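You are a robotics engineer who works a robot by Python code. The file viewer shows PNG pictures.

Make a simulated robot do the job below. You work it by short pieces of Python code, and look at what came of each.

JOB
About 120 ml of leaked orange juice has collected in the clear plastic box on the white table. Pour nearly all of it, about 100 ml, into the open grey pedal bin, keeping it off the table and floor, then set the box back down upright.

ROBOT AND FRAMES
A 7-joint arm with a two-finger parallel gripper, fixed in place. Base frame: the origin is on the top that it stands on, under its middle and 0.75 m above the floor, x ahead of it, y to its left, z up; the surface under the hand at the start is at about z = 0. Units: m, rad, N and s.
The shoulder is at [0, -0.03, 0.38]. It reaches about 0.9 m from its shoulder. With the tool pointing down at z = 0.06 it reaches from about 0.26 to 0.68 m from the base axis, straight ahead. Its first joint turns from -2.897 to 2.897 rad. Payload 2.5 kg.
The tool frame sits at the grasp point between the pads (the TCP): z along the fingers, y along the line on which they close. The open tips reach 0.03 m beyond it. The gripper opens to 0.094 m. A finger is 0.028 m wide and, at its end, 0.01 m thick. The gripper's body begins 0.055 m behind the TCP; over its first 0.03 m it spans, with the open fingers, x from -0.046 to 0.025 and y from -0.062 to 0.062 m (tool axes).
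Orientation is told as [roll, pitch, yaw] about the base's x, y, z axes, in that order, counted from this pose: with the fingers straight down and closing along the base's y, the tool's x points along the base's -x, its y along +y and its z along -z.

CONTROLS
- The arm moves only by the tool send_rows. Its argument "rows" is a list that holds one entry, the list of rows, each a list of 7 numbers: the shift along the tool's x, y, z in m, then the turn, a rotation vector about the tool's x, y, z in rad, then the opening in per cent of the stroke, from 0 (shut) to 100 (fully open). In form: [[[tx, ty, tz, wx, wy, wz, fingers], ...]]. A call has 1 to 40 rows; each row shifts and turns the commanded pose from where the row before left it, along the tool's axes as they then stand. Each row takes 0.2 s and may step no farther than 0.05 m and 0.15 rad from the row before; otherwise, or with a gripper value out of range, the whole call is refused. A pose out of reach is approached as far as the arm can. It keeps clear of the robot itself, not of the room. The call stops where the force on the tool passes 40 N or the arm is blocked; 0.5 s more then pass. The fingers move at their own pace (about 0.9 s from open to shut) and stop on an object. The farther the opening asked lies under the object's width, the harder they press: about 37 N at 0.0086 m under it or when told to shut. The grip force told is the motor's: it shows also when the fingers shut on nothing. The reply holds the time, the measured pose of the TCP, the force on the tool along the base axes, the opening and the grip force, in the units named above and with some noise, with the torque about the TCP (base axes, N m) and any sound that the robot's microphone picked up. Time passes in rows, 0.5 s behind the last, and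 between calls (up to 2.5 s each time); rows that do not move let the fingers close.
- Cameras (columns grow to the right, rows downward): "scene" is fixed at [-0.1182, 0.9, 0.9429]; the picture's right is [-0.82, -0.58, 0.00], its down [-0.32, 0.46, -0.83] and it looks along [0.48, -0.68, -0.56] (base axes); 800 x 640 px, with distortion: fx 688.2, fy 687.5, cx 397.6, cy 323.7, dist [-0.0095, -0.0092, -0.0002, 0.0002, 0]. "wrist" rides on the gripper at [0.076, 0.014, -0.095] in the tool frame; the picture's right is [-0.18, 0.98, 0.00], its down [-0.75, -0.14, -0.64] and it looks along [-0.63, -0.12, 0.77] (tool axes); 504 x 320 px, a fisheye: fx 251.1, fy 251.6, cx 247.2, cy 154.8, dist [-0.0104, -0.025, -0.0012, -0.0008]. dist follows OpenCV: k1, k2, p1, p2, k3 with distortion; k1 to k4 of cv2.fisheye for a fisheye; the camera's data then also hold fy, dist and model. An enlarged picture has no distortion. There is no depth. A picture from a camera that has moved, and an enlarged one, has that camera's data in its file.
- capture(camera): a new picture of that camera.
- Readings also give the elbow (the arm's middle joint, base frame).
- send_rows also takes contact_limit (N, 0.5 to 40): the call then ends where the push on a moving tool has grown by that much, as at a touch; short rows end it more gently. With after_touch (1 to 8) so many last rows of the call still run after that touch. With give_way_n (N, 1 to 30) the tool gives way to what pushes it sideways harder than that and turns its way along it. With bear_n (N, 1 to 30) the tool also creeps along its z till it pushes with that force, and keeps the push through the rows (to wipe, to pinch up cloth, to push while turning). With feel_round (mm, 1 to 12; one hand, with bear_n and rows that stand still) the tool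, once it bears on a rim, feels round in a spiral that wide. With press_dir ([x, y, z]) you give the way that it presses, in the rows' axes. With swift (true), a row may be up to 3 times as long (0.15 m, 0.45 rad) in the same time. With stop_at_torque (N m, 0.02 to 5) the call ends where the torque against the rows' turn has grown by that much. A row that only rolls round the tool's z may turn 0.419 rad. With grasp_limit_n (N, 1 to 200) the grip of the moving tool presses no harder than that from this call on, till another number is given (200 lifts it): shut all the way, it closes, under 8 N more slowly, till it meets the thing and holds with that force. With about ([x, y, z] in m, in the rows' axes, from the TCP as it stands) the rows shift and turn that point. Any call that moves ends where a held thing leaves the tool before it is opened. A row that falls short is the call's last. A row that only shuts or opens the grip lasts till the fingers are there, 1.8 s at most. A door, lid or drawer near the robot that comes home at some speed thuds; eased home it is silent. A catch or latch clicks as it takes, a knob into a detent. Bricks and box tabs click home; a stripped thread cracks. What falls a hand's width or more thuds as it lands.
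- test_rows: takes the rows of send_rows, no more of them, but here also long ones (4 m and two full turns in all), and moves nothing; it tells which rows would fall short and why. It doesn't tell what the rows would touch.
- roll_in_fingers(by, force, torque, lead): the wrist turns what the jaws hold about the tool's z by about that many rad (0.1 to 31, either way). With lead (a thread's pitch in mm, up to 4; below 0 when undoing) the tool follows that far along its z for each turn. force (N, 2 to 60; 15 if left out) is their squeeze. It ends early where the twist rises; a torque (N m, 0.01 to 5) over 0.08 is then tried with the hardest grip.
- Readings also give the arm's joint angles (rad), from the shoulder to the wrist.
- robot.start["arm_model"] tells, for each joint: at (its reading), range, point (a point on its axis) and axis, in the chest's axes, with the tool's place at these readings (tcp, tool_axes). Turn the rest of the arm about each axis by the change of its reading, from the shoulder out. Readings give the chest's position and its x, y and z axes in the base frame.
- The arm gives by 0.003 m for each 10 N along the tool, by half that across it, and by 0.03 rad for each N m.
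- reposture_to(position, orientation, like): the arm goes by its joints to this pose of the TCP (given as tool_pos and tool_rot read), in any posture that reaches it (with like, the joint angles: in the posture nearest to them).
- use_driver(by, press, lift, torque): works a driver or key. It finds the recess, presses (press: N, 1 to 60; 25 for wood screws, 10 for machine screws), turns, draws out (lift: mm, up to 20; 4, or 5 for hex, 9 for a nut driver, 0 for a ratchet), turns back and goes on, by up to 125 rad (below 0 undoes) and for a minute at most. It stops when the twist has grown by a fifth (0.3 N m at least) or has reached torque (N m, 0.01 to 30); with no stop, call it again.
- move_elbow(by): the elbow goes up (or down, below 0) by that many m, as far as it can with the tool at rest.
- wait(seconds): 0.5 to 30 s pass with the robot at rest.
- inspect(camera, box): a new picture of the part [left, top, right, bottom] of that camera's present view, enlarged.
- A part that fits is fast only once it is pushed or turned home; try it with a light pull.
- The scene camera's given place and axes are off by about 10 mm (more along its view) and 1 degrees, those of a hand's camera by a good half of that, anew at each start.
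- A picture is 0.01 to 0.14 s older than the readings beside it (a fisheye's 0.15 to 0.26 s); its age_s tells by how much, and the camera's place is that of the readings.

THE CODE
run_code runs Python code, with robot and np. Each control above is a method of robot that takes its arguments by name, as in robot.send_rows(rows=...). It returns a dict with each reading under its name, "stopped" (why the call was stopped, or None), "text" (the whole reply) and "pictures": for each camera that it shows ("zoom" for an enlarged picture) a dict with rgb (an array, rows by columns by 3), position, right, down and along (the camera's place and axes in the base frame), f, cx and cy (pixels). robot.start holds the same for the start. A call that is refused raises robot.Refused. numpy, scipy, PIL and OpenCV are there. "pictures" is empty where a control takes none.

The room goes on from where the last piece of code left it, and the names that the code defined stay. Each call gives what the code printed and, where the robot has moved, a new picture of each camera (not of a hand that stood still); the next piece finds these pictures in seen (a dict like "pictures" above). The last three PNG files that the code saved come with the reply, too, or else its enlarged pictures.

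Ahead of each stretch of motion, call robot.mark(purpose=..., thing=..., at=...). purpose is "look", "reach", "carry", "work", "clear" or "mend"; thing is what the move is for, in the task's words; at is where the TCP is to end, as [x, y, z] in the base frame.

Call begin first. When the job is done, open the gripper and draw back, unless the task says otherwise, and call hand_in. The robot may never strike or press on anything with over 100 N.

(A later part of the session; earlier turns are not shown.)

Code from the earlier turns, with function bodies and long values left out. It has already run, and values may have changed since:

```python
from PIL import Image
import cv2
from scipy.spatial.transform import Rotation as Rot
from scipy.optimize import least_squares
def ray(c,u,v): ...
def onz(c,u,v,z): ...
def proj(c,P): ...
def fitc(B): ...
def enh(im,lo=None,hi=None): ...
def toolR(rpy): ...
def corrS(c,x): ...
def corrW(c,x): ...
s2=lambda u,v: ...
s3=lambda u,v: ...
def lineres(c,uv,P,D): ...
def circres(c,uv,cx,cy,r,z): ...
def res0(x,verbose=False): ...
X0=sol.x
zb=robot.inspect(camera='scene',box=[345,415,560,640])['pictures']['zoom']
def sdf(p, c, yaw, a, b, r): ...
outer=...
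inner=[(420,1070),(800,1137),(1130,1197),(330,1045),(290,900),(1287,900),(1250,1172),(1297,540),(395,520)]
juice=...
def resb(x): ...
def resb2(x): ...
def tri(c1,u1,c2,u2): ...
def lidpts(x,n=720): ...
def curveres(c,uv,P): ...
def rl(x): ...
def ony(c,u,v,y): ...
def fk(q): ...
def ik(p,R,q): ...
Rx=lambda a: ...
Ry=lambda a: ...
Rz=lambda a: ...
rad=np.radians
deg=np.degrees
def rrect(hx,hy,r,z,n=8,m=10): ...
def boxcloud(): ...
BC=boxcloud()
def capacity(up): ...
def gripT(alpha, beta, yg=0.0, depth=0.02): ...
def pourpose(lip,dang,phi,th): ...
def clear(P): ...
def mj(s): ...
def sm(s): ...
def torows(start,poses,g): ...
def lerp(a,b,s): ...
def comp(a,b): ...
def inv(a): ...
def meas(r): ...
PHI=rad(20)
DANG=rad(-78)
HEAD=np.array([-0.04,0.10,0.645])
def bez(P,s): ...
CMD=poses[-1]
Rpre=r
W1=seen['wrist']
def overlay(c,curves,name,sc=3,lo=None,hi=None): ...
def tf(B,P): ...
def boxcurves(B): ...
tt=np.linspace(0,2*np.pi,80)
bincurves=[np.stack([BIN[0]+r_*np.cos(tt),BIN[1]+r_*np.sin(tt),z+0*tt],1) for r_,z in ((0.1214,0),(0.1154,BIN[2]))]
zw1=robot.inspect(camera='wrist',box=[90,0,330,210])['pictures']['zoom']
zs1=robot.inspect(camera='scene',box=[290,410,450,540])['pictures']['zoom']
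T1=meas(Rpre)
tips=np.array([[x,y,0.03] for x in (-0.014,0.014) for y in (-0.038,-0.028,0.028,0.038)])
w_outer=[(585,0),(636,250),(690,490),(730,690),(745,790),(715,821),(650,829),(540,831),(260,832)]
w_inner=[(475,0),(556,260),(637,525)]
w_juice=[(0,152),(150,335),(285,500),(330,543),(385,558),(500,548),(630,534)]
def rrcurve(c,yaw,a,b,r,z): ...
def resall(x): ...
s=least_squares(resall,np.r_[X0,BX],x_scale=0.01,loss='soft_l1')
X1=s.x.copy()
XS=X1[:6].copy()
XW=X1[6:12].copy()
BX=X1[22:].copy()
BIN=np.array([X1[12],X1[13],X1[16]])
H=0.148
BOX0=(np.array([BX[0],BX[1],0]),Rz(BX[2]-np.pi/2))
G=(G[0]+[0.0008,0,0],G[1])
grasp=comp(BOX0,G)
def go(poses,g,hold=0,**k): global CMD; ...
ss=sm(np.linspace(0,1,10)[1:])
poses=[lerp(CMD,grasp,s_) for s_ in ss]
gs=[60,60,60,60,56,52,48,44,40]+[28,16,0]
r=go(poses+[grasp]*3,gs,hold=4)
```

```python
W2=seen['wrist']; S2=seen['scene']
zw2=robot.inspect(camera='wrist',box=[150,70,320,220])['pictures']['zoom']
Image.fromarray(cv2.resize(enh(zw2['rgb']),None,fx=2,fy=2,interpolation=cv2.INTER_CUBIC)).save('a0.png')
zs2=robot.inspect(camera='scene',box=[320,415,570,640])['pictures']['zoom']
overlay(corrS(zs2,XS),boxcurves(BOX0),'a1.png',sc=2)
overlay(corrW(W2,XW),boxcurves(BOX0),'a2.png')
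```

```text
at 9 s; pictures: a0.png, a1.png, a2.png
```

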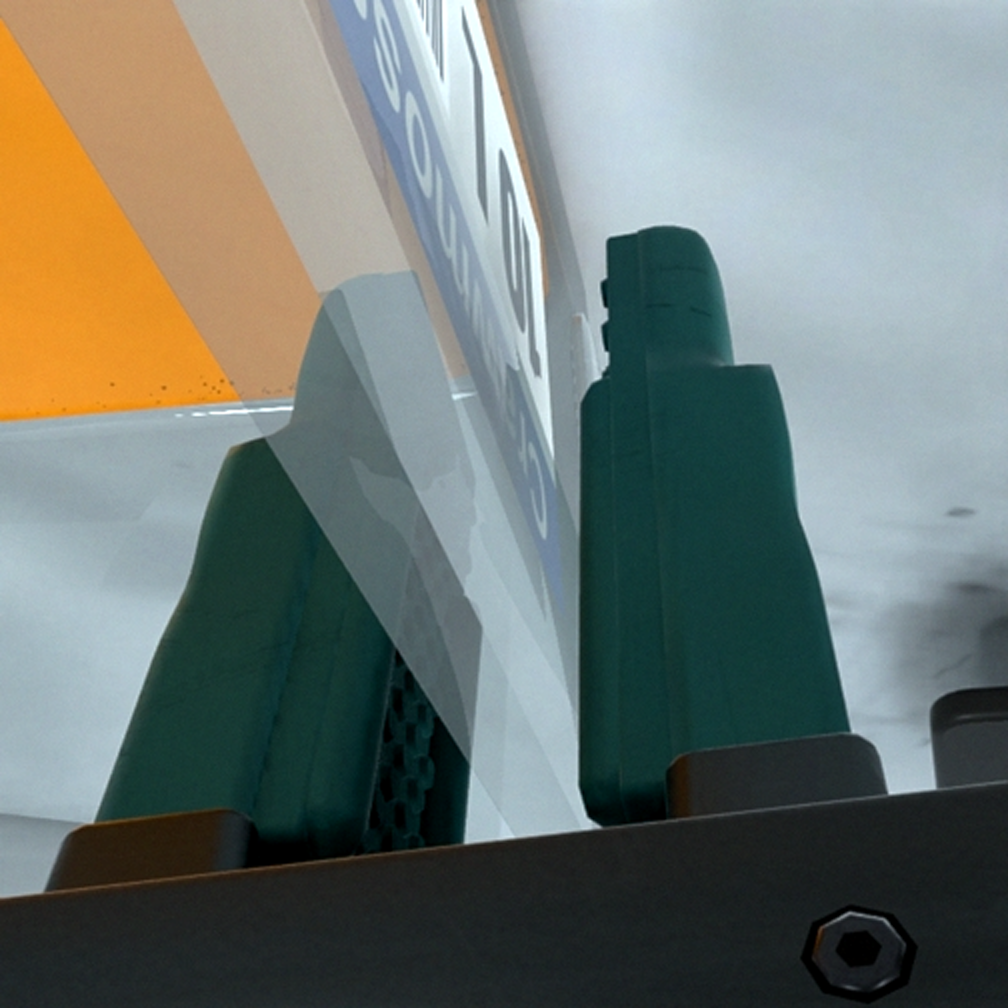

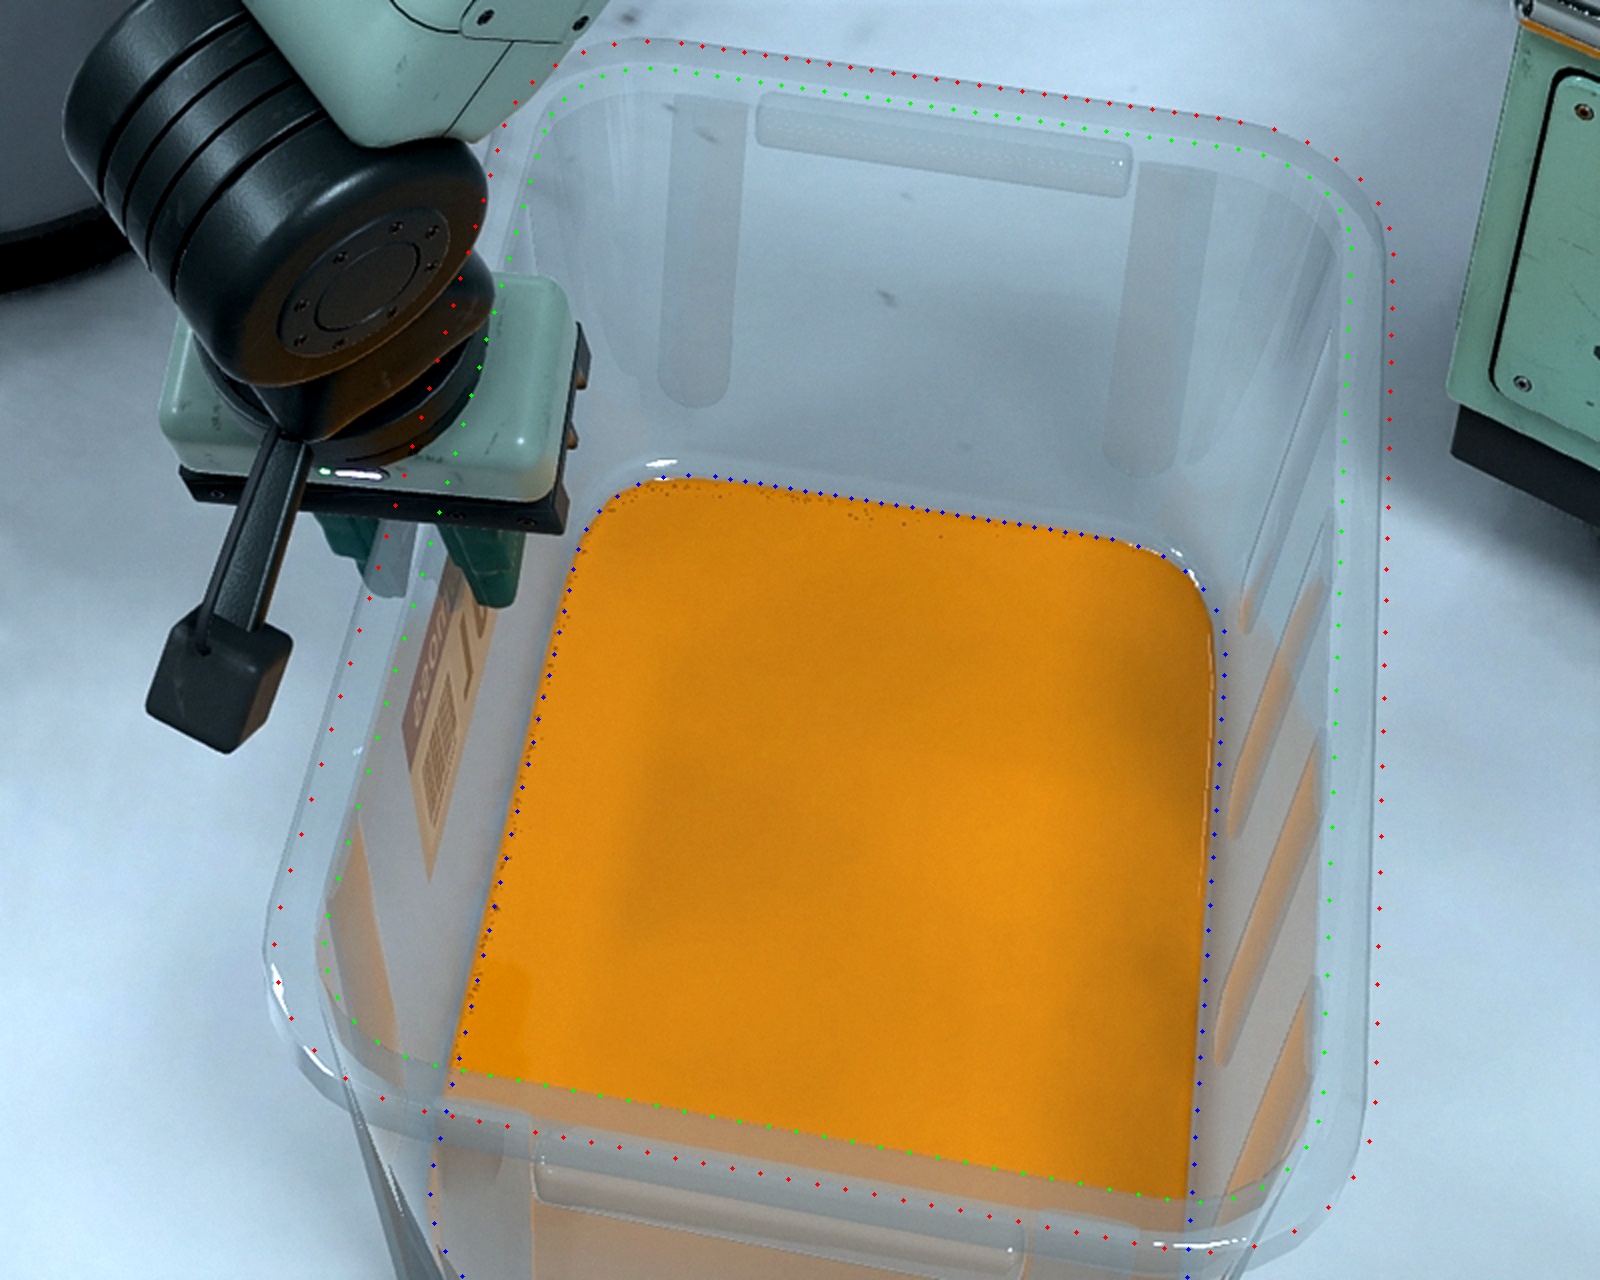

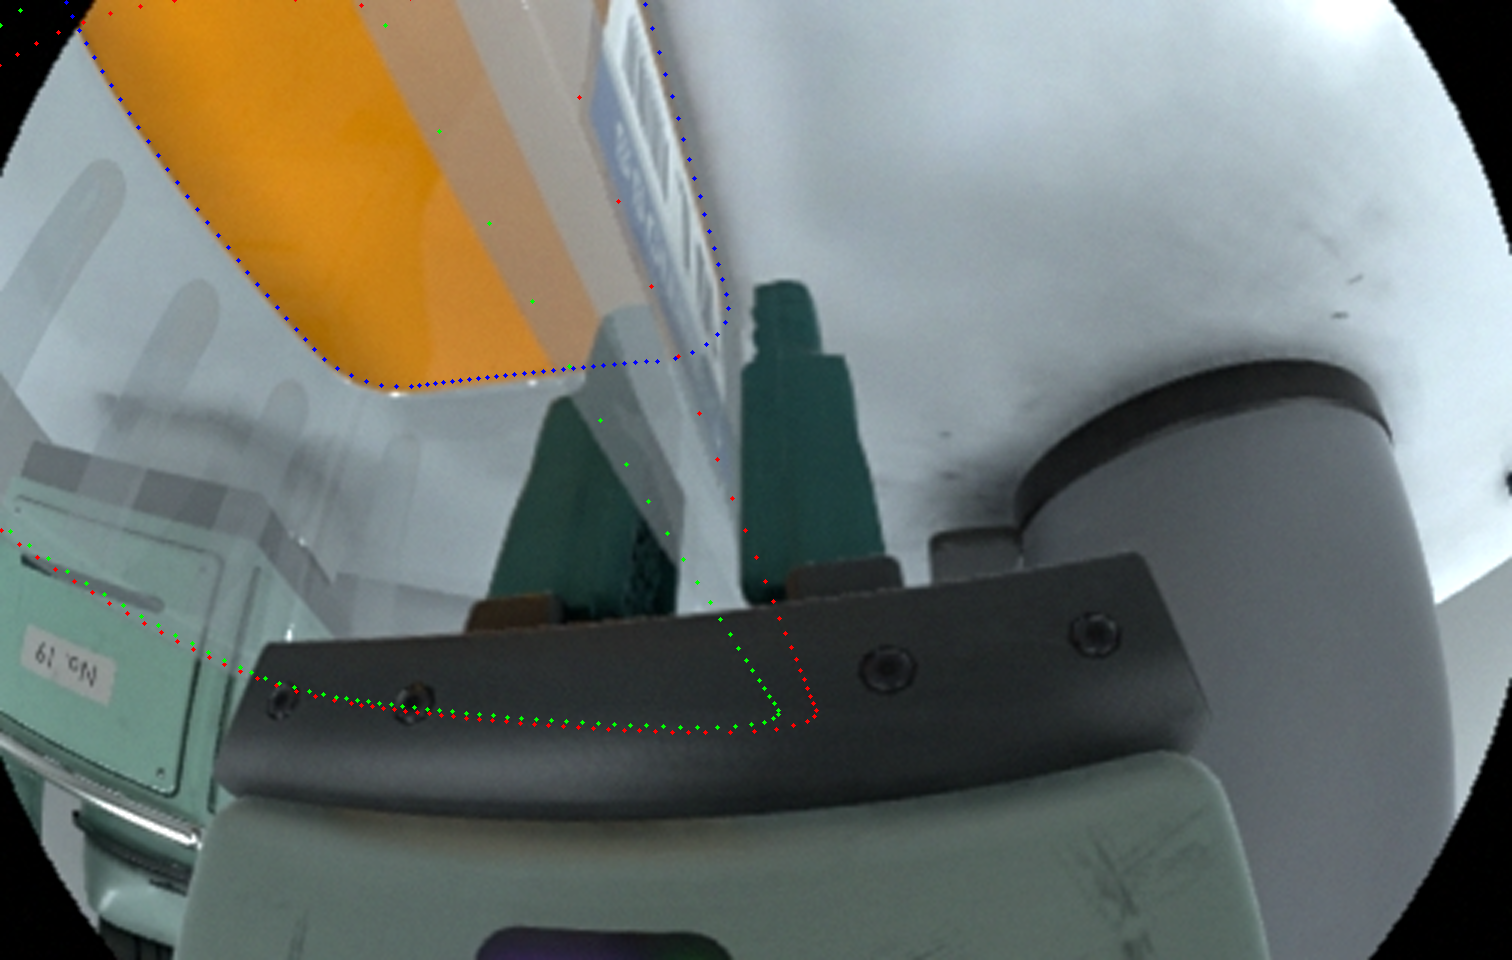

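```python
BOX1=(BOX0[0]+BOX0[1][:,0]*0.002,BOX0[1]); G=comp(inv(BOX1),grasp)
Tp=comp(pourpose([0.585,0.225,0.41],DANG,PHI,rad(66)),G)
robot.mark(purpose='carry',thing='clear plastic box',at=[float(v) for v in Tp[0]])
up=(grasp[0]+[0.018,0.022,0.07],grasp[1])
ctrl=[grasp[0],grasp[0]+[0.002,0.002,0.04],up[0]]
poses=[(bez(ctrl,s_),grasp[1]) for s_ in sm(np.linspace(0,1,11)[1:])]
r=go(poses,0,hold=4); Rl=r
```

```text
time: 12.1
tool_pos: [0.3006, 0.3865, 0.1987]
tool_rot: [-0.1, -0.343, -1.113]
contact_force: [-0.2, -0.3, -7.4]
mean force: [0.12, -0.01, -6.87]
wrist_torque: [0.27, -0.57, 0.02]
width: 0.0205
gripper_force: 36.8
joint angles: [-1.058, 0.878, -0.033, 1.445, -0.227, 1.108, 2.295]
elbow: [0.1495, 0.2351, 0.5833]
joints allow a turn about the tool's z of: [1.571, -5.934]
chest position: [0.0012, -0.0003, 0.3794]
chest axes: [[1.0, 0.0, 0.0], [0.0, 1.0, -0.0001], [0.0, 0.0001, 1.0]]
err [ 0.0003 -0.0004 -0.0006] [0.0048 0.0002 0.0007]
at 12 s; pictures: scene, wrist
```

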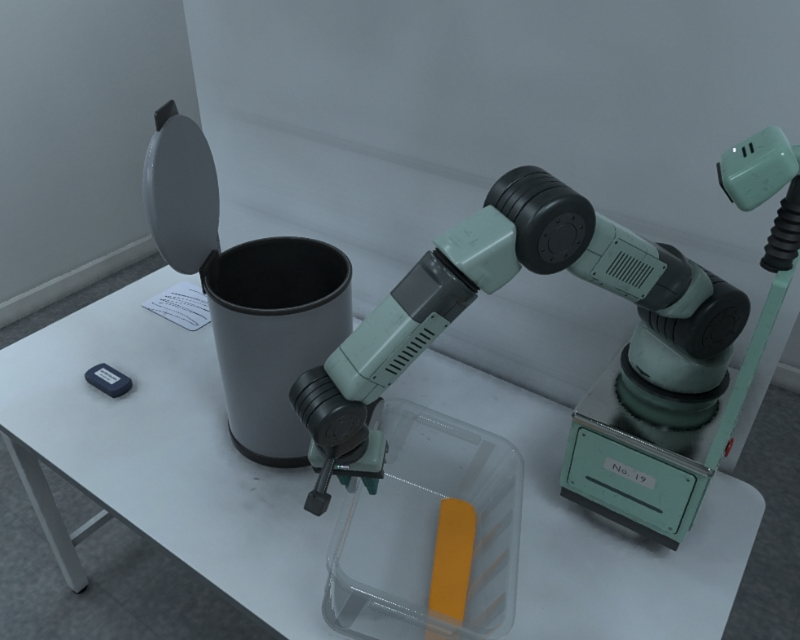

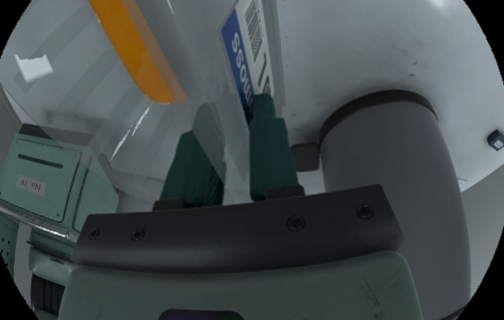

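```python
W3=seen['wrist']; S3=seen['scene']; T3=meas(Rl)
def boxinhand(dr,sl=0,tw=0,t=(0,0,0)):
    # box pose in the tool frame after sagging by dr about the rim axis, slipping by sl about the pinch axis
    piv=np.array([0.1197,0.002,H-0.004]); R=Ry(-dr)@Rx(sl)@Rz(tw)
    return comp(inv(G),(piv-R@piv+np.array(t),R))
B3=comp(T3,boxinhand(rad(17)))
zs3=robot.inspect(camera='scene',box=[290,390,560,640])['pictures']['zoom']
overlay(corrS(zs3,XS),boxcurves(B3),'a0.png',sc=2,lo=40,hi=150)
overlay(corrW(W3,XW),boxcurves(B3),'a1.png')
zw3=robot.inspect(camera='wrist',box=[150,70,320,220])['pictures']['zoom']
Image.fromarray(cv2.resize(enh(zw3['rgb']),None,fx=2,fy=2,interpolation=cv2.INTER_CUBIC)).save('a2.png')
print(tf(B3,BC)[:,2].min())
```

```text
0.009818216272076921
at 12 s; pictures: a0.png, a1.png, a2.png
```

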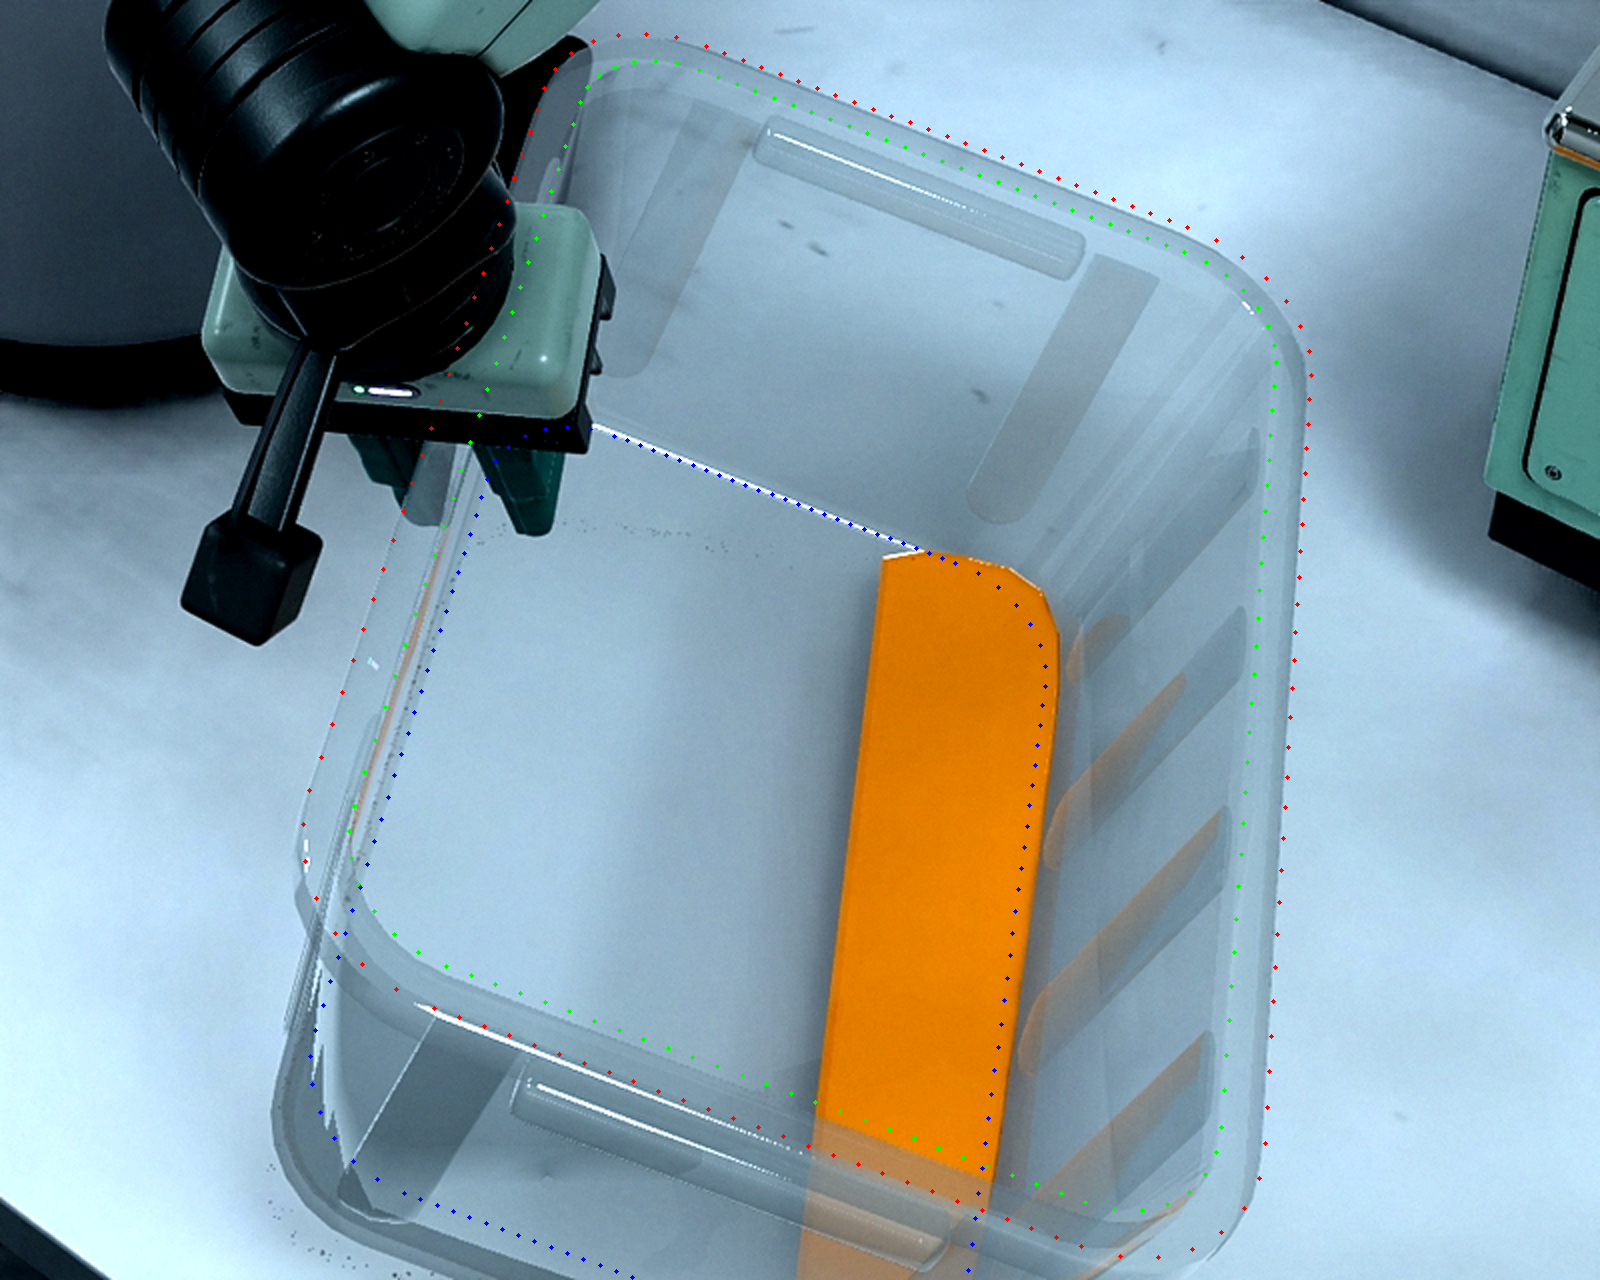

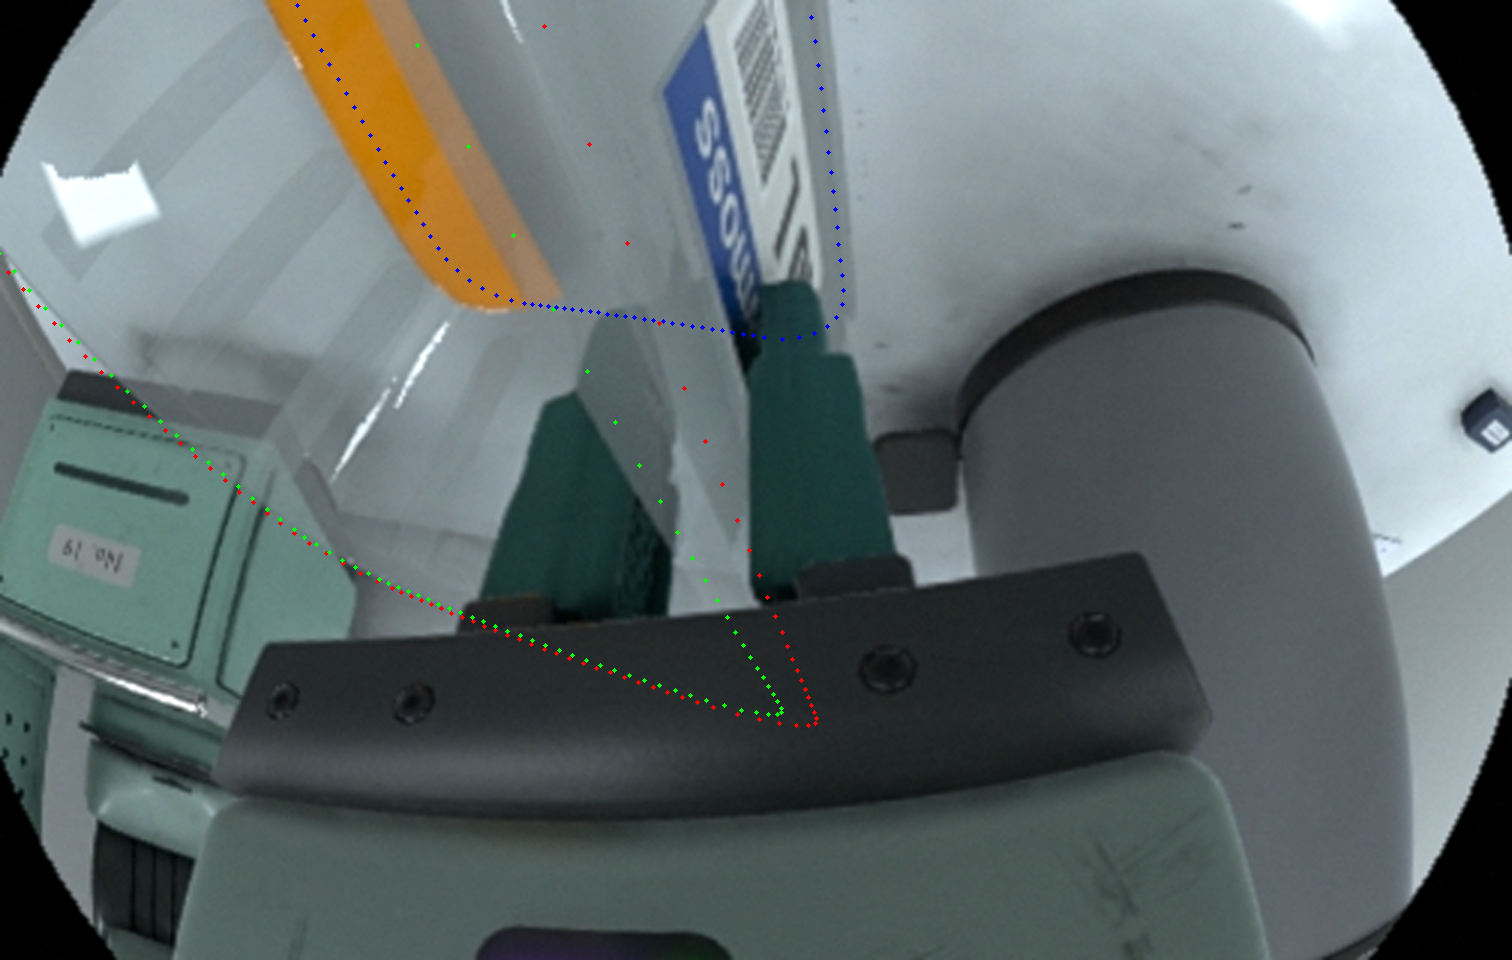

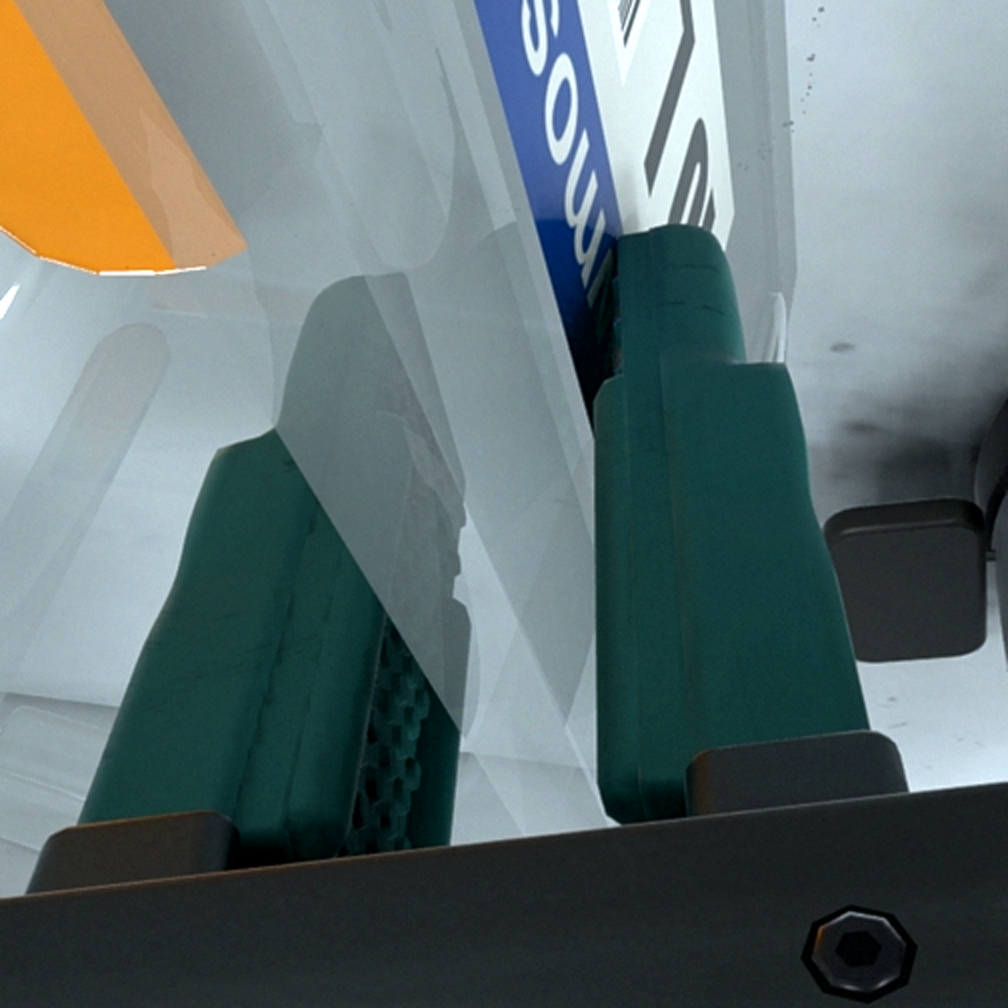

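```python
RO=rrect(BX[4],BX[3],BX[5],H,n=40,m=200); RI=rrect(BX[4]-BX[7],BX[3]-BX[7],BX[5]-BX[7],H,n=40,m=200)
def fitpose(T,obs,x0,sd=(10,6,3,0.002,0.003,0.004)):
    def f(x):
        B=comp(T,boxinhand(rad(x[0]),rad(x[1]),rad(x[2]),x[3:])); o=[]
        for c,pts,curve,sg in obs:
            P=tf(B,curve); o+=[curveres(c,uv,P)/sg for uv in pts]
        return np.r_[o,(x-x0)/np.array(sd)]
    s=least_squares(f,x0,x_scale=[1,1,1,.002,.002,.002],loss='soft_l1'); print(s.x,np.round(s.fun,1)); return s.x
Z=corrS(zs3,XS)
obs=[(Z,[s2(*p) for p in [(640,38),(800,88),(1000,162),(1200,240),(1280,300),(1305,380),(1290,650),(1262,1100),(385,560),(310,780),(430,1010),(780,1143)]],RO,0.001),
     (Z,[s2(*p) for p in [(440,975),(820,1116),(990,1180),(1100,1213)]],RI,0.001),
     (corrW(zw3,XW),[s2(*p) for p in [(22,0),(172,262),(275,428),(455,725)]],RI,0.01)]
xh=fitpose(T3,obs,np.array([17,0,0,0,0,0.]))
def bih(x): return boxinhand(rad(x[0]),rad(x[1]),rad(x[2]),x[3:])
B3=comp(T3,bih(xh)); print(tf(B3,BC)[:,2].min(),B3)
```

```text
[17.9491  0.2156 -0.0174 -0.0002  0.0023  0.0017] [-0.8 -0.9  0.1  0.4  1.6 -0.6 -0.5 -0.9 -0.3 -0.  -1.3 -1.3  1.9  1.   0.8 -0.7  0.2 -0.4 -0.4 -0.5  0.1  0.  -0.  -0.1  0.8  0.4]
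0.008309996198911408 (array([0.2366, 0.3669, 0.0411]), array([[ 0.8674, -0.4119, -0.2792],
       [ 0.3893,  0.9112, -0.1347],
       [ 0.3099,  0.0081,  0.9507]]))
at 12 s; pictures: none, as the robot has not moved
```

```python
PIV=np.array([0.1197,0.002,H-0.004])
def aboutrim(B,a):
    R=Ry(-a); return comp(B,(PIV-R@PIV,R))
def tilt(B):
    u=B[1].T@[0,0,1]; return deg(np.arccos(u[2])),deg(np.arctan2(u[1],u[0]))
def lipof(B):
    P=tf(B,RI); return P[np.argmin(P[:,2])]
SH=np.array([0,-0.03,0.38])
for phi in (16,20):
  for da in (-68,-74,-80):
    Bf=pourpose([BIN[0]-0.025,BIN[1]+0.01,0.40],rad(da),rad(phi),rad(75)); print(phi,da,'pivot',tf(Bf,PIV))
    for dth in (-20,-12,-5,7):
        B=aboutrim(Bf,rad(dth)); T=comp(B,inv(bih(xh))); wc=T[0]-T[1][:,2]*0.205
        B2=comp(T,bih(xh+[0,-10,0,0,0,0]))
        print('   ',np.round(tilt(B),1),'lip',lipof(B)-BIN,'reach %.3f'%np.linalg.norm(wc-SH),np.round(clear(tf(B,BC)),3),'slipped',np.round(tilt(B2),1),np.round(clear(tf(B2,BC)),3))
```

```text
16 -68 pivot [0.4896 0.2609 0.6598]
    [55.9 18.8] lip [ 0.0059 -0.0531  0.0972] reach 0.695 [0.035 0.066] slipped [53.2 11.9] [0.045 0.069]
    [63.5 17.3] lip [-0.0068 -0.0286  0.0804] reach 0.682 [0.029 0.066] slipped [60.9 12.2] [0.037 0.07 ]
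    [70.2 16.4] lip [-0.0188 -0.0058  0.0689] reach 0.670 [0.038 0.065] slipped [67.7 12.7] [0.035 0.07 ]
    [81.7 15.6] lip [-0.0363  0.0376  0.0564] reach 0.648 [0.051 0.065] slipped [79.2 14. ] [0.05  0.071]
16 -74 pivot [0.4944 0.2706 0.6598]
    [55.9 18.8] lip [-0.0009 -0.056   0.0972] reach 0.694 [0.035 0.063] slipped [53.2 11.9] [0.045 0.063]
    [63.5 17.3] lip [-0.0109 -0.0303  0.0804] reach 0.680 [0.029 0.062] slipped [60.9 12.2] [0.038 0.061]
    [70.2 16.4] lip [-0.0205 -0.0063  0.0689] reach 0.666 [0.038 0.061] slipped [67.7 12.7] [0.035 0.061]
    [81.7 15.6] lip [-0.0334  0.0386  0.0564] reach 0.641 [0.051 0.059] slipped [79.2 14. ] [0.05 0.06]
16 -80 pivot [0.5003 0.2797 0.6598]
    [55.9 18.8] lip [-0.0079 -0.0581  0.0972] reach 0.694 [0.035 0.06 ] slipped [53.2 11.9] [0.045 0.05 ]
    [63.5 17.3] lip [-0.0152 -0.0315  0.0804] reach 0.678 [0.029 0.059] slipped [60.9 12.2] [0.038 0.047]
    [70.2 16.4] lip [-0.0223 -0.0067  0.0689] reach 0.663 [0.038 0.058] slipped [67.7 12.7] [0.035 0.046]
    [81.7 15.6] lip [-0.0304  0.0393  0.0564] reach 0.636 [0.051 0.056] slipped [79.2 14. ] [0.05  0.046]
20 -68 pivot [0.5042 0.2681 0.6642]
    [56.4 23.4] lip [ 0.0072 -0.0523  0.0968] reach 0.718 [0.036 0.056] slipped [52.9 16.7] [0.048 0.057]
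    [63.8 21.6] lip [-0.0072 -0.0287  0.0803] reach 0.705 [0.03  0.055] slipped [60.5 16.6] [0.038 0.058]
    [70.3 20.5] lip [-0.0183 -0.0055  0.0689] reach 0.693 [0.039 0.055] slipped [67.1 16.8] [0.035 0.059]
    [81.6 19.5] lip [-0.037   0.0373  0.0564] reach 0.668 [0.052 0.054] slipped [78.4 17.8] [0.05 0.06]
20 -74 pivot [0.5097 0.2762 0.6642]
    [56.4 23.4] lip [ 0.0005 -0.0553  0.0968] reach 0.717 [0.036 0.052] slipped [52.9 16.7] [0.048 0.056]
    [63.8 21.6] lip [-0.0114 -0.0304  0.0803] reach 0.703 [0.03  0.051] slipped [60.5 16.6] [0.038 0.052]
    [70.3 20.5] lip [-0.02   -0.0061  0.0689] reach 0.688 [0.039 0.051] slipped [67.1 16.8] [0.035 0.051]
    [81.6 19.5] lip [-0.0341  0.0384  0.0564] reach 0.662 [0.052 0.049] slipped [78.4 17.8] [0.05  0.049]
20 -80 pivot [0.516  0.2837 0.6642]
    [56.4 23.4] lip [-0.0065 -0.0576  0.0968] reach 0.717 [0.037 0.049] slipped [52.9 16.7] [0.048 0.043]
    [63.8 21.6] lip [-0.0157 -0.0316  0.0803] reach 0.701 [0.03  0.048] slipped [60.5 16.6] [0.039 0.038]
    [70.3 20.5] lip [-0.0217 -0.0065  0.0689] reach 0.685 [0.039 0.047] slipped [67.1 16.8] [0.035 0.037]
    [81.6 19.5] lip [-0.0311  0.0392  0.0564] reach 0.657 [0.052 0.046] slipped [78.4 17.8] [0.05  0.035]
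at 12 s; pictures: none, as the robot has not moved
```

```python
from scipy.optimize import minimize
def Bof(v):
    R=Rz(v[3])@Rx(v[4])@Ry(-v[5]); return np.array(v[:3])-R@PIV,R
def vof(B):
    a=Rot.from_matrix(B[1]).as_euler('ZXY'); return np.r_[tf(B,PIV),a[0],a[1],-a[2]]
Bf=pourpose([BIN[0]-0.035,BIN[1]+0.005,0.397],rad(-77),rad(15),rad(75)); vf=vof(Bf); print(vf[:3],deg(vf[3:]))
Gh=inv(bih(xh)); v0=vof(comp(CMD,bih(xh))); print(v0[:3],deg(v0[3:]))
v1=vf.copy(); v1[5]=rad(60); v1[2]+=0.004; v1[0]-=0.008
alts=[bih(xh),bih(xh+[-15,-7,0,0,0,0])]
BCs=BC[::2]
def elbow_of(wc):
    d=wc-SH; L=np.linalg.norm(d); a,b=0.3676,0.3265; L=min(L,0.693); x=(a*a-b*b+L*L)/(2*L); hh=np.sqrt(max(a*a-x*x,0)); u=d/np.linalg.norm(d); n=np.array([0,0,1.])-u*u[2]; n/=np.linalg.norm(n)
    return SH+u*x+n*hh
def metrics(v):
    T=comp(Bof(v),Gh); wc=T[0]-T[1][:,2]*0.205
    c=np.array([clear(tf(comp(T,a),BCs)) for a in alts]).min(0)
    return c[0],c[1],np.linalg.norm(wc-SH),np.linalg.norm(elbow_of(wc)-HEAD),tf(Bof(v),BCs)[:,2].min()
wt=np.array([1,1,1,.2,.2,.2])
def ctrlof(x): return [v0,v0+(v1-v0)/3+x[:6]/wt,v0+(v1-v0)*2/3+x[6:]/wt,v1]
def cost(x):
    o=list(x*1.0)
    for s_ in np.linspace(0.05,0.97,16):
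        m=metrics(bez(ctrlof(x),s_))
        o+=[30*max(0,(0.055 if s_<0.8 else 0.035)-m[0]),30*max(0,m[2]-0.66),20*max(0,0.2-m[3])]
    return o
s=least_squares(cost,np.r_[0,0.03,0.03,0,0,0,-0.06,0.03,0.1,0,0,0],x_scale=0.02,max_nfev=40); cc=ctrlof(s.x)
q=np.array(Rl['joint angles'])
for s_ in np.linspace(0,1,13):
    v=bez(cc,s_); q,e=ik(*comp(Bof(v),Gh),q); print('%.2f'%s_,v[:3],np.round(deg(v[3:]),1),np.round(metrics(v),3),np.round(q,2))
print(lipof(Bof(v1))-BIN,tilt(Bof(v1)))
```

```text
[0.4834 0.269  0.6556] [99.0329 14.4775 74.4959]
[0.299  0.3963 0.2157] [24.2849  0.2104 17.9491]
0.00 [0.299  0.3963 0.2157] [24.3  0.2 17.9] [0.123 0.36  0.567 0.243 0.01 ] [-1.06  0.88 -0.03  1.45 -0.23  1.11  2.3 ]
0.08 [0.3201 0.4055 0.2809] [28.3  7.6 14.9] [0.098 0.313 0.586 0.232 0.07 ] [-0.96  0.8   0.04  1.35 -0.17  1.23  2.1 ]
0.17 [0.3371 0.4091 0.3443] [32.5 13.4 14.4] [0.074 0.275 0.604 0.223 0.126] [-0.88  0.74  0.09  1.25 -0.12  1.34  1.95]
0.25 [0.351  0.4077 0.4048] [36.9 18.  16.1] [0.059 0.246 0.62  0.216 0.175] [-0.83  0.69  0.12  1.15 -0.08  1.43  1.83]
0.33 [0.3627 0.402  0.4614] [41.6 21.2 19.5] [0.06  0.226 0.633 0.21  0.22 ] [-0.78  0.64  0.14  1.06 -0.06  1.51  1.73]
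0.42 [0.373  0.3924 0.5132] [46.7 23.3 24.2] [0.07  0.21  0.644 0.205 0.259] [-0.74  0.6   0.16  0.98 -0.04  1.56  1.64]
0.50 [0.3826 0.3797 0.5592] [52.2 24.3 29.8] [0.07  0.197 0.653 0.201 0.293] [-0.7   0.56  0.17  0.91 -0.01  1.58  1.55]
0.58 [0.3926 0.3643 0.5985] [58.3 24.4 36. ] [0.074 0.181 0.658 0.199 0.323] [-0.65  0.51  0.19  0.87  0.01  1.58  1.44]
0.67 [0.4036 0.3469 0.6301] [64.9 23.7 42.2] [0.071 0.163 0.66  0.199 0.347] [-0.59  0.48  0.2   0.85  0.06  1.56  1.32]
0.75 [0.4165 0.3281 0.6529] [72.2 22.2 48.1] [0.058 0.145 0.66  0.201 0.365] [-0.51  0.44  0.22  0.84  0.12  1.52  1.18]
0.83 [0.4322 0.3085 0.6661] [80.3 20.1 53.4] [0.048 0.128 0.66  0.207 0.377] [-0.42  0.43  0.25  0.85  0.2   1.49  1.  ]
0.92 [0.4516 0.2886 0.6686] [89.2 17.5 57.4] [0.039 0.109 0.66  0.218 0.381] [-0.32  0.44  0.28  0.84  0.28  1.48  0.8 ]
1.00 [0.4754 0.269  0.6596] [99.  14.5 60. ] [0.029 0.082 0.664 0.238 0.374] [-0.23  0.5   0.32  0.81  0.35  1.5   0.57]
[-0.0293 -0.0447  0.0863] (np.float64(61.04497562814013), np.float64(16.601549599020206))
at 12 s; pictures: none, as the robot has not moved
```

```python
def ctrlof(x):
    a=v0+(v1-v0)/3; b=v0+(v1-v0)*2/3
    a[:3]+=x[:3]; b[:3]+=x[3:6]; a[3]+=x[6]/0.2; b[3]+=x[7]/0.2
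    a[4]=rad(12); b[4]=v1[4]; a[5]=rad(19); b[5]=rad(48)
    return [v0,a,b,v1]
def cost(x):
    o=list(x*1.0)
    for s_ in np.linspace(0.05,0.97,16):
        m=metrics(bez(ctrlof(x),s_))
        o+=[30*max(0,(0.055 if s_<0.8 else 0.035)-m[0]),30*max(0,m[2]-0.664),20*max(0,0.195-m[3])]
    return o
s=least_squares(cost,np.r_[0,0.03,0.03,-0.06,0.03,0.1,0,0],x_scale=0.02,max_nfev=40); cc=ctrlof(s.x)
q=np.array(Rl['joint angles'])
for s_ in np.linspace(0,1,13):
    v=bez(cc,s_); q,e=ik(*comp(Bof(v),Gh),q); print('%.2f'%s_,v[:3],np.round(deg(v[3:]),1),np.round(metrics(v),3),np.round(q,2),np.round(lipof(Bof(v))-BIN,3))
vs=[bez(cc,s_) for s_ in sm(np.linspace(0,1,37)[1:])]
poses=[comp(Bof(v),Gh) for v in vs]; rows=torows(CMD,poses,0); A=np.array(rows)
print(np.linalg.norm(A[:,:3],axis=1).max(),np.linalg.norm(A[:,3:6],axis=1).max())
print(robot.test_rows(rows=[rows])['text'])
```

```text
0.00 [0.299  0.3963 0.2157] [24.3  0.2 17.9] [0.123 0.36  0.567 0.243 0.01 ] [-1.06  0.88 -0.03  1.45 -0.23  1.11  2.3 ] [-0.459 -0.025 -0.199]
0.08 [0.3262 0.4124 0.272 ] [28.   3.  18.8] [0.094 0.308 0.59  0.236 0.059] [-1.01  0.83 -0.01  1.33 -0.23  1.21  2.18] [-0.416 -0.019 -0.152]
0.17 [0.3464 0.4239 0.33  ] [32.   5.4 20.6] [0.071 0.265 0.609 0.227 0.107] [-0.98  0.79  0.01  1.22 -0.23  1.3   2.07] [-0.378 -0.013 -0.106]
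0.25 [0.3612 0.4308 0.3882] [36.5  7.4 23.3] [0.052 0.232 0.626 0.219 0.155] [-0.95  0.74  0.03  1.11 -0.23  1.37  1.96] [-0.343 -0.011 -0.063]
0.33 [0.372  0.4329 0.445 ] [41.4  9.1 26.7] [0.058 0.205 0.64  0.21  0.201] [-0.93  0.7   0.05  1.01 -0.23  1.43  1.86] [-0.31  -0.009 -0.022]
0.42 [0.38   0.4301 0.4987] [46.8 10.6 30.6] [0.055 0.185 0.65  0.203 0.244] [-0.9   0.65  0.07  0.93 -0.22  1.47  1.75] [-0.279 -0.008  0.015]
0.50 [0.3866 0.4225 0.5479] [52.7 11.8 34.9] [0.057 0.165 0.658 0.197 0.284] [-0.86  0.61  0.09  0.86 -0.21  1.49  1.64] [-0.248 -0.009  0.047]
0.58 [0.3933 0.4099 0.591 ] [59.  12.7 39.4] [0.058 0.149 0.663 0.193 0.319] [-0.81  0.56  0.12  0.81 -0.17  1.49  1.51] [-0.217 -0.01   0.074]
0.67 [0.4014 0.3922 0.6263] [65.9 13.4 44. ] [0.054 0.138 0.666 0.191 0.348] [-0.74  0.52  0.15  0.79 -0.11  1.47  1.38] [-0.184 -0.013  0.094]
0.75 [0.4123 0.3693 0.6525] [73.3 13.9 48.5] [0.054 0.128 0.665 0.193 0.37 ] [-0.64  0.48  0.2   0.79 -0.02  1.45  1.21] [-0.149 -0.018  0.107]
0.83 [0.4274 0.3412 0.6677] [81.3 14.2 52.8] [0.052 0.115 0.664 0.2   0.383] [-0.51  0.45  0.24  0.81  0.1   1.44  1.02] [-0.111 -0.024  0.111]
0.92 [0.4479 0.3078 0.6706] [89.9 14.4 56.7] [0.043 0.102 0.662 0.214 0.385] [-0.37  0.45  0.29  0.82  0.23  1.45  0.8 ] [-0.073 -0.033  0.104]
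1.00 [0.4754 0.269  0.6596] [99.  14.5 60. ] [0.029 0.082 0.664 0.238 0.374] [-0.23  0.5   0.33  0.81  0.34  1.5   0.57] [-0.029 -0.045  0.086]
0.026660337102948937 0.06272226556797177
every row is in reach
at 12 s; pictures: scene, wrist
```

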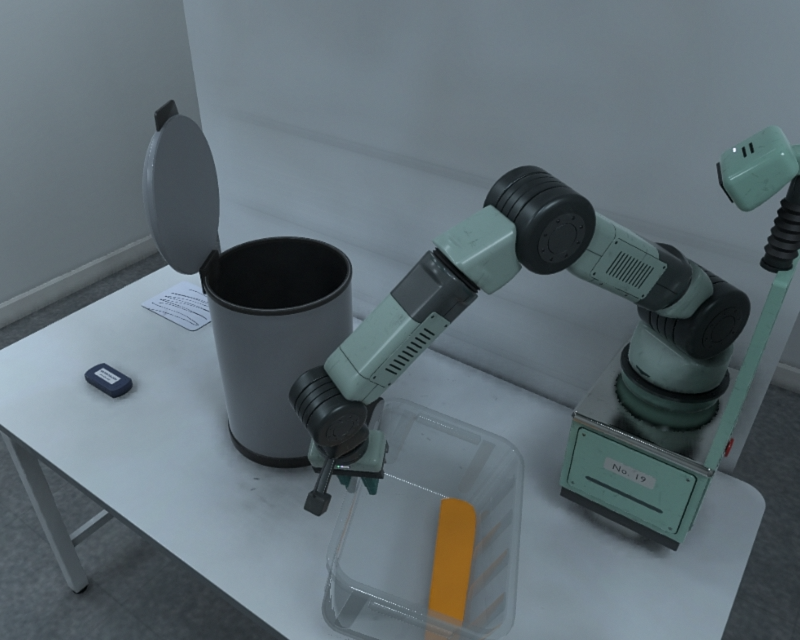

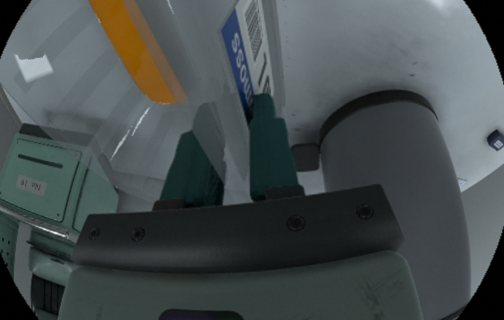

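```python
S_STOP=0.8
vs=[bez(cc,s_*S_STOP) for s_ in sm(np.linspace(0,1,31)[1:])]
poses=[comp(Bof(v),Gh) for v in vs]
r=go(poses,0,hold=4); R4=r
```

```text
time: 19.2
tool_pos: [0.4269, 0.3588, 0.6458]
tool_rot: [0.465, -0.069, -0.375]
contact_force: [0.2, 0.0, -6.0]
mean force: [0.2, 0.17, -6.65]
wrist_torque: [0.16, -0.2, 0.01]
width: 0.0205
gripper_force: 37.1
joint angles: [-0.571, 0.459, 0.218, 0.799, 0.044, 1.442, 1.108]
elbow: [0.1604, 0.0814, 0.6902]
joints allow a turn about the tool's z of: [1.92, -4.363]
chest position: [0.0012, -0.0003, 0.3794]
chest axes: [[1.0, 0.0, -0.0001], [0.0, 1.0, -0.0001], [0.0001, 0.0001, 1.0]]
err [-0.0003  0.0003 -0.0002] [-0.0034 -0.0007 -0.0041]
at 19 s; pictures: scene, wrist
```

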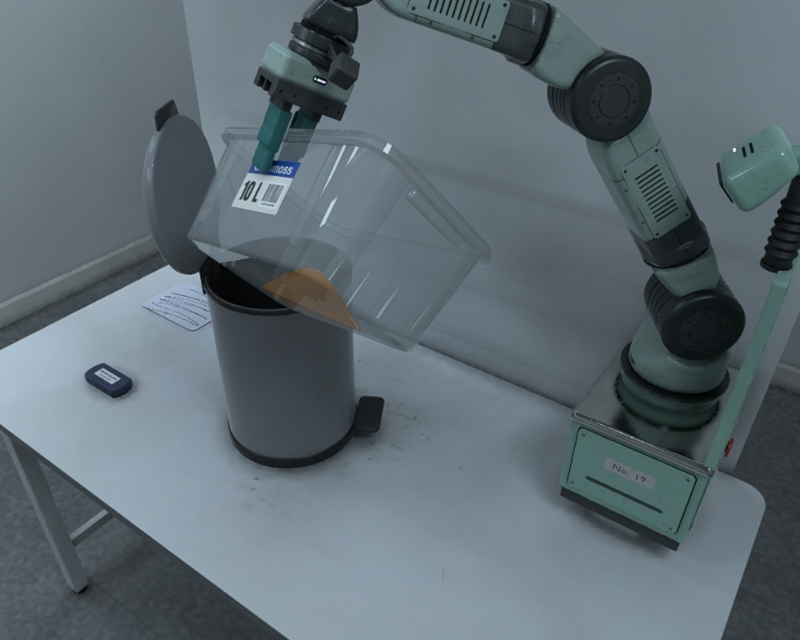

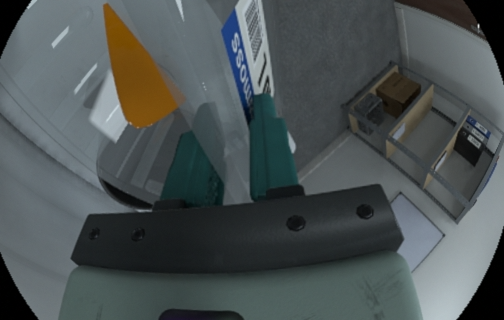

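```python
W4=seen['wrist']; T4=meas(R4); B4=comp(T4,bih(xh))
# inner shape and pool model
def innerpts(z,P):
    hx0,hy0,r0=P; k=z/H
    return rrect(hx0+(BX[4]-BX[7]-hx0)*k,hy0+(BX[3]-BX[7]-hy0)*k,r0+(BX[5]-BX[7]-r0)*k,z,n=5,m=0)
from scipy.spatial import ConvexHull
from scipy.optimize import brentq
SHP=[0.099,0.141,0.034]; ZF=0.004
def poolgeo(up,lev,P=None):
    P=SHP if P is None else P
    A=innerpts(ZF,P); Bq=innerpts(H,P); n=len(A)
    E=[(A[i],Bq[i]) for i in range(n)]+[(A[i],A[(i+1)%n]) for i in range(n)]+[(Bq[i],Bq[(i+1)%n]) for i in range(n)]
    V=[p for p in np.vstack([A,Bq]) if p@up<lev]; C=[]
    for a,b in E:
        fa,fb=a@up-lev,b@up-lev
        if fa*fb<0: C.append(a+(b-a)*fa/(fa-fb))
    if len(C)<3: return 0,None
    C=np.array(C)
    try: vol=ConvexHull(np.vstack([V,C])).volume*1e6
    except Exception: vol=0
    a=np.cross(up,[0,1,0]); a/=np.linalg.norm(a); b=np.cross(up,a); D=C-C.mean(0); C=C[np.argsort(np.arctan2(D@b,D@a))]
    return vol,np.vstack([C[i]+np.outer(np.linspace(0,1,max(2,int(np.linalg.norm(C[(i+1)%len(C)]-C[i])/0.005)),endpoint=False),C[(i+1)%len(C)]-C[i]) for i in range(len(C))])
def pool(B,vol,P=None):
    up=B[1].T@[0,0,1]; P_=SHP if P is None else P; lo=(np.vstack([innerpts(ZF,P_),innerpts(H,P_)])@up).min()
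    lev=brentq(lambda l:poolgeo(up,l,P)[0]-vol,lo+1e-5,lo+0.08)
    return tf(B,poolgeo(up,lev,P)[1]),(innerpts(H,P_)@up).min()-lev
pl,fb=pool(B4,120); print('freeboard',fb,tilt(B4))
zs4=robot.inspect(camera='scene',box=[170,100,510,370])['pictures']['zoom']
overlay(corrS(zs4,XS),boxcurves(B4)+[pl],'a0.png',sc=2)
zw4=robot.inspect(camera='wrist',box=[40,0,260,220])['pictures']['zoom']
overlay(corrW(zw4,XW),boxcurves(B4)+[pl]+bincurves[1:],'a1.png',sc=2)
```

```text
freeboard 0.03693907363365684 (np.float64(52.30732552964609), np.float64(17.86266123357221))
at 19 s; pictures: a0.png, a1.png
```

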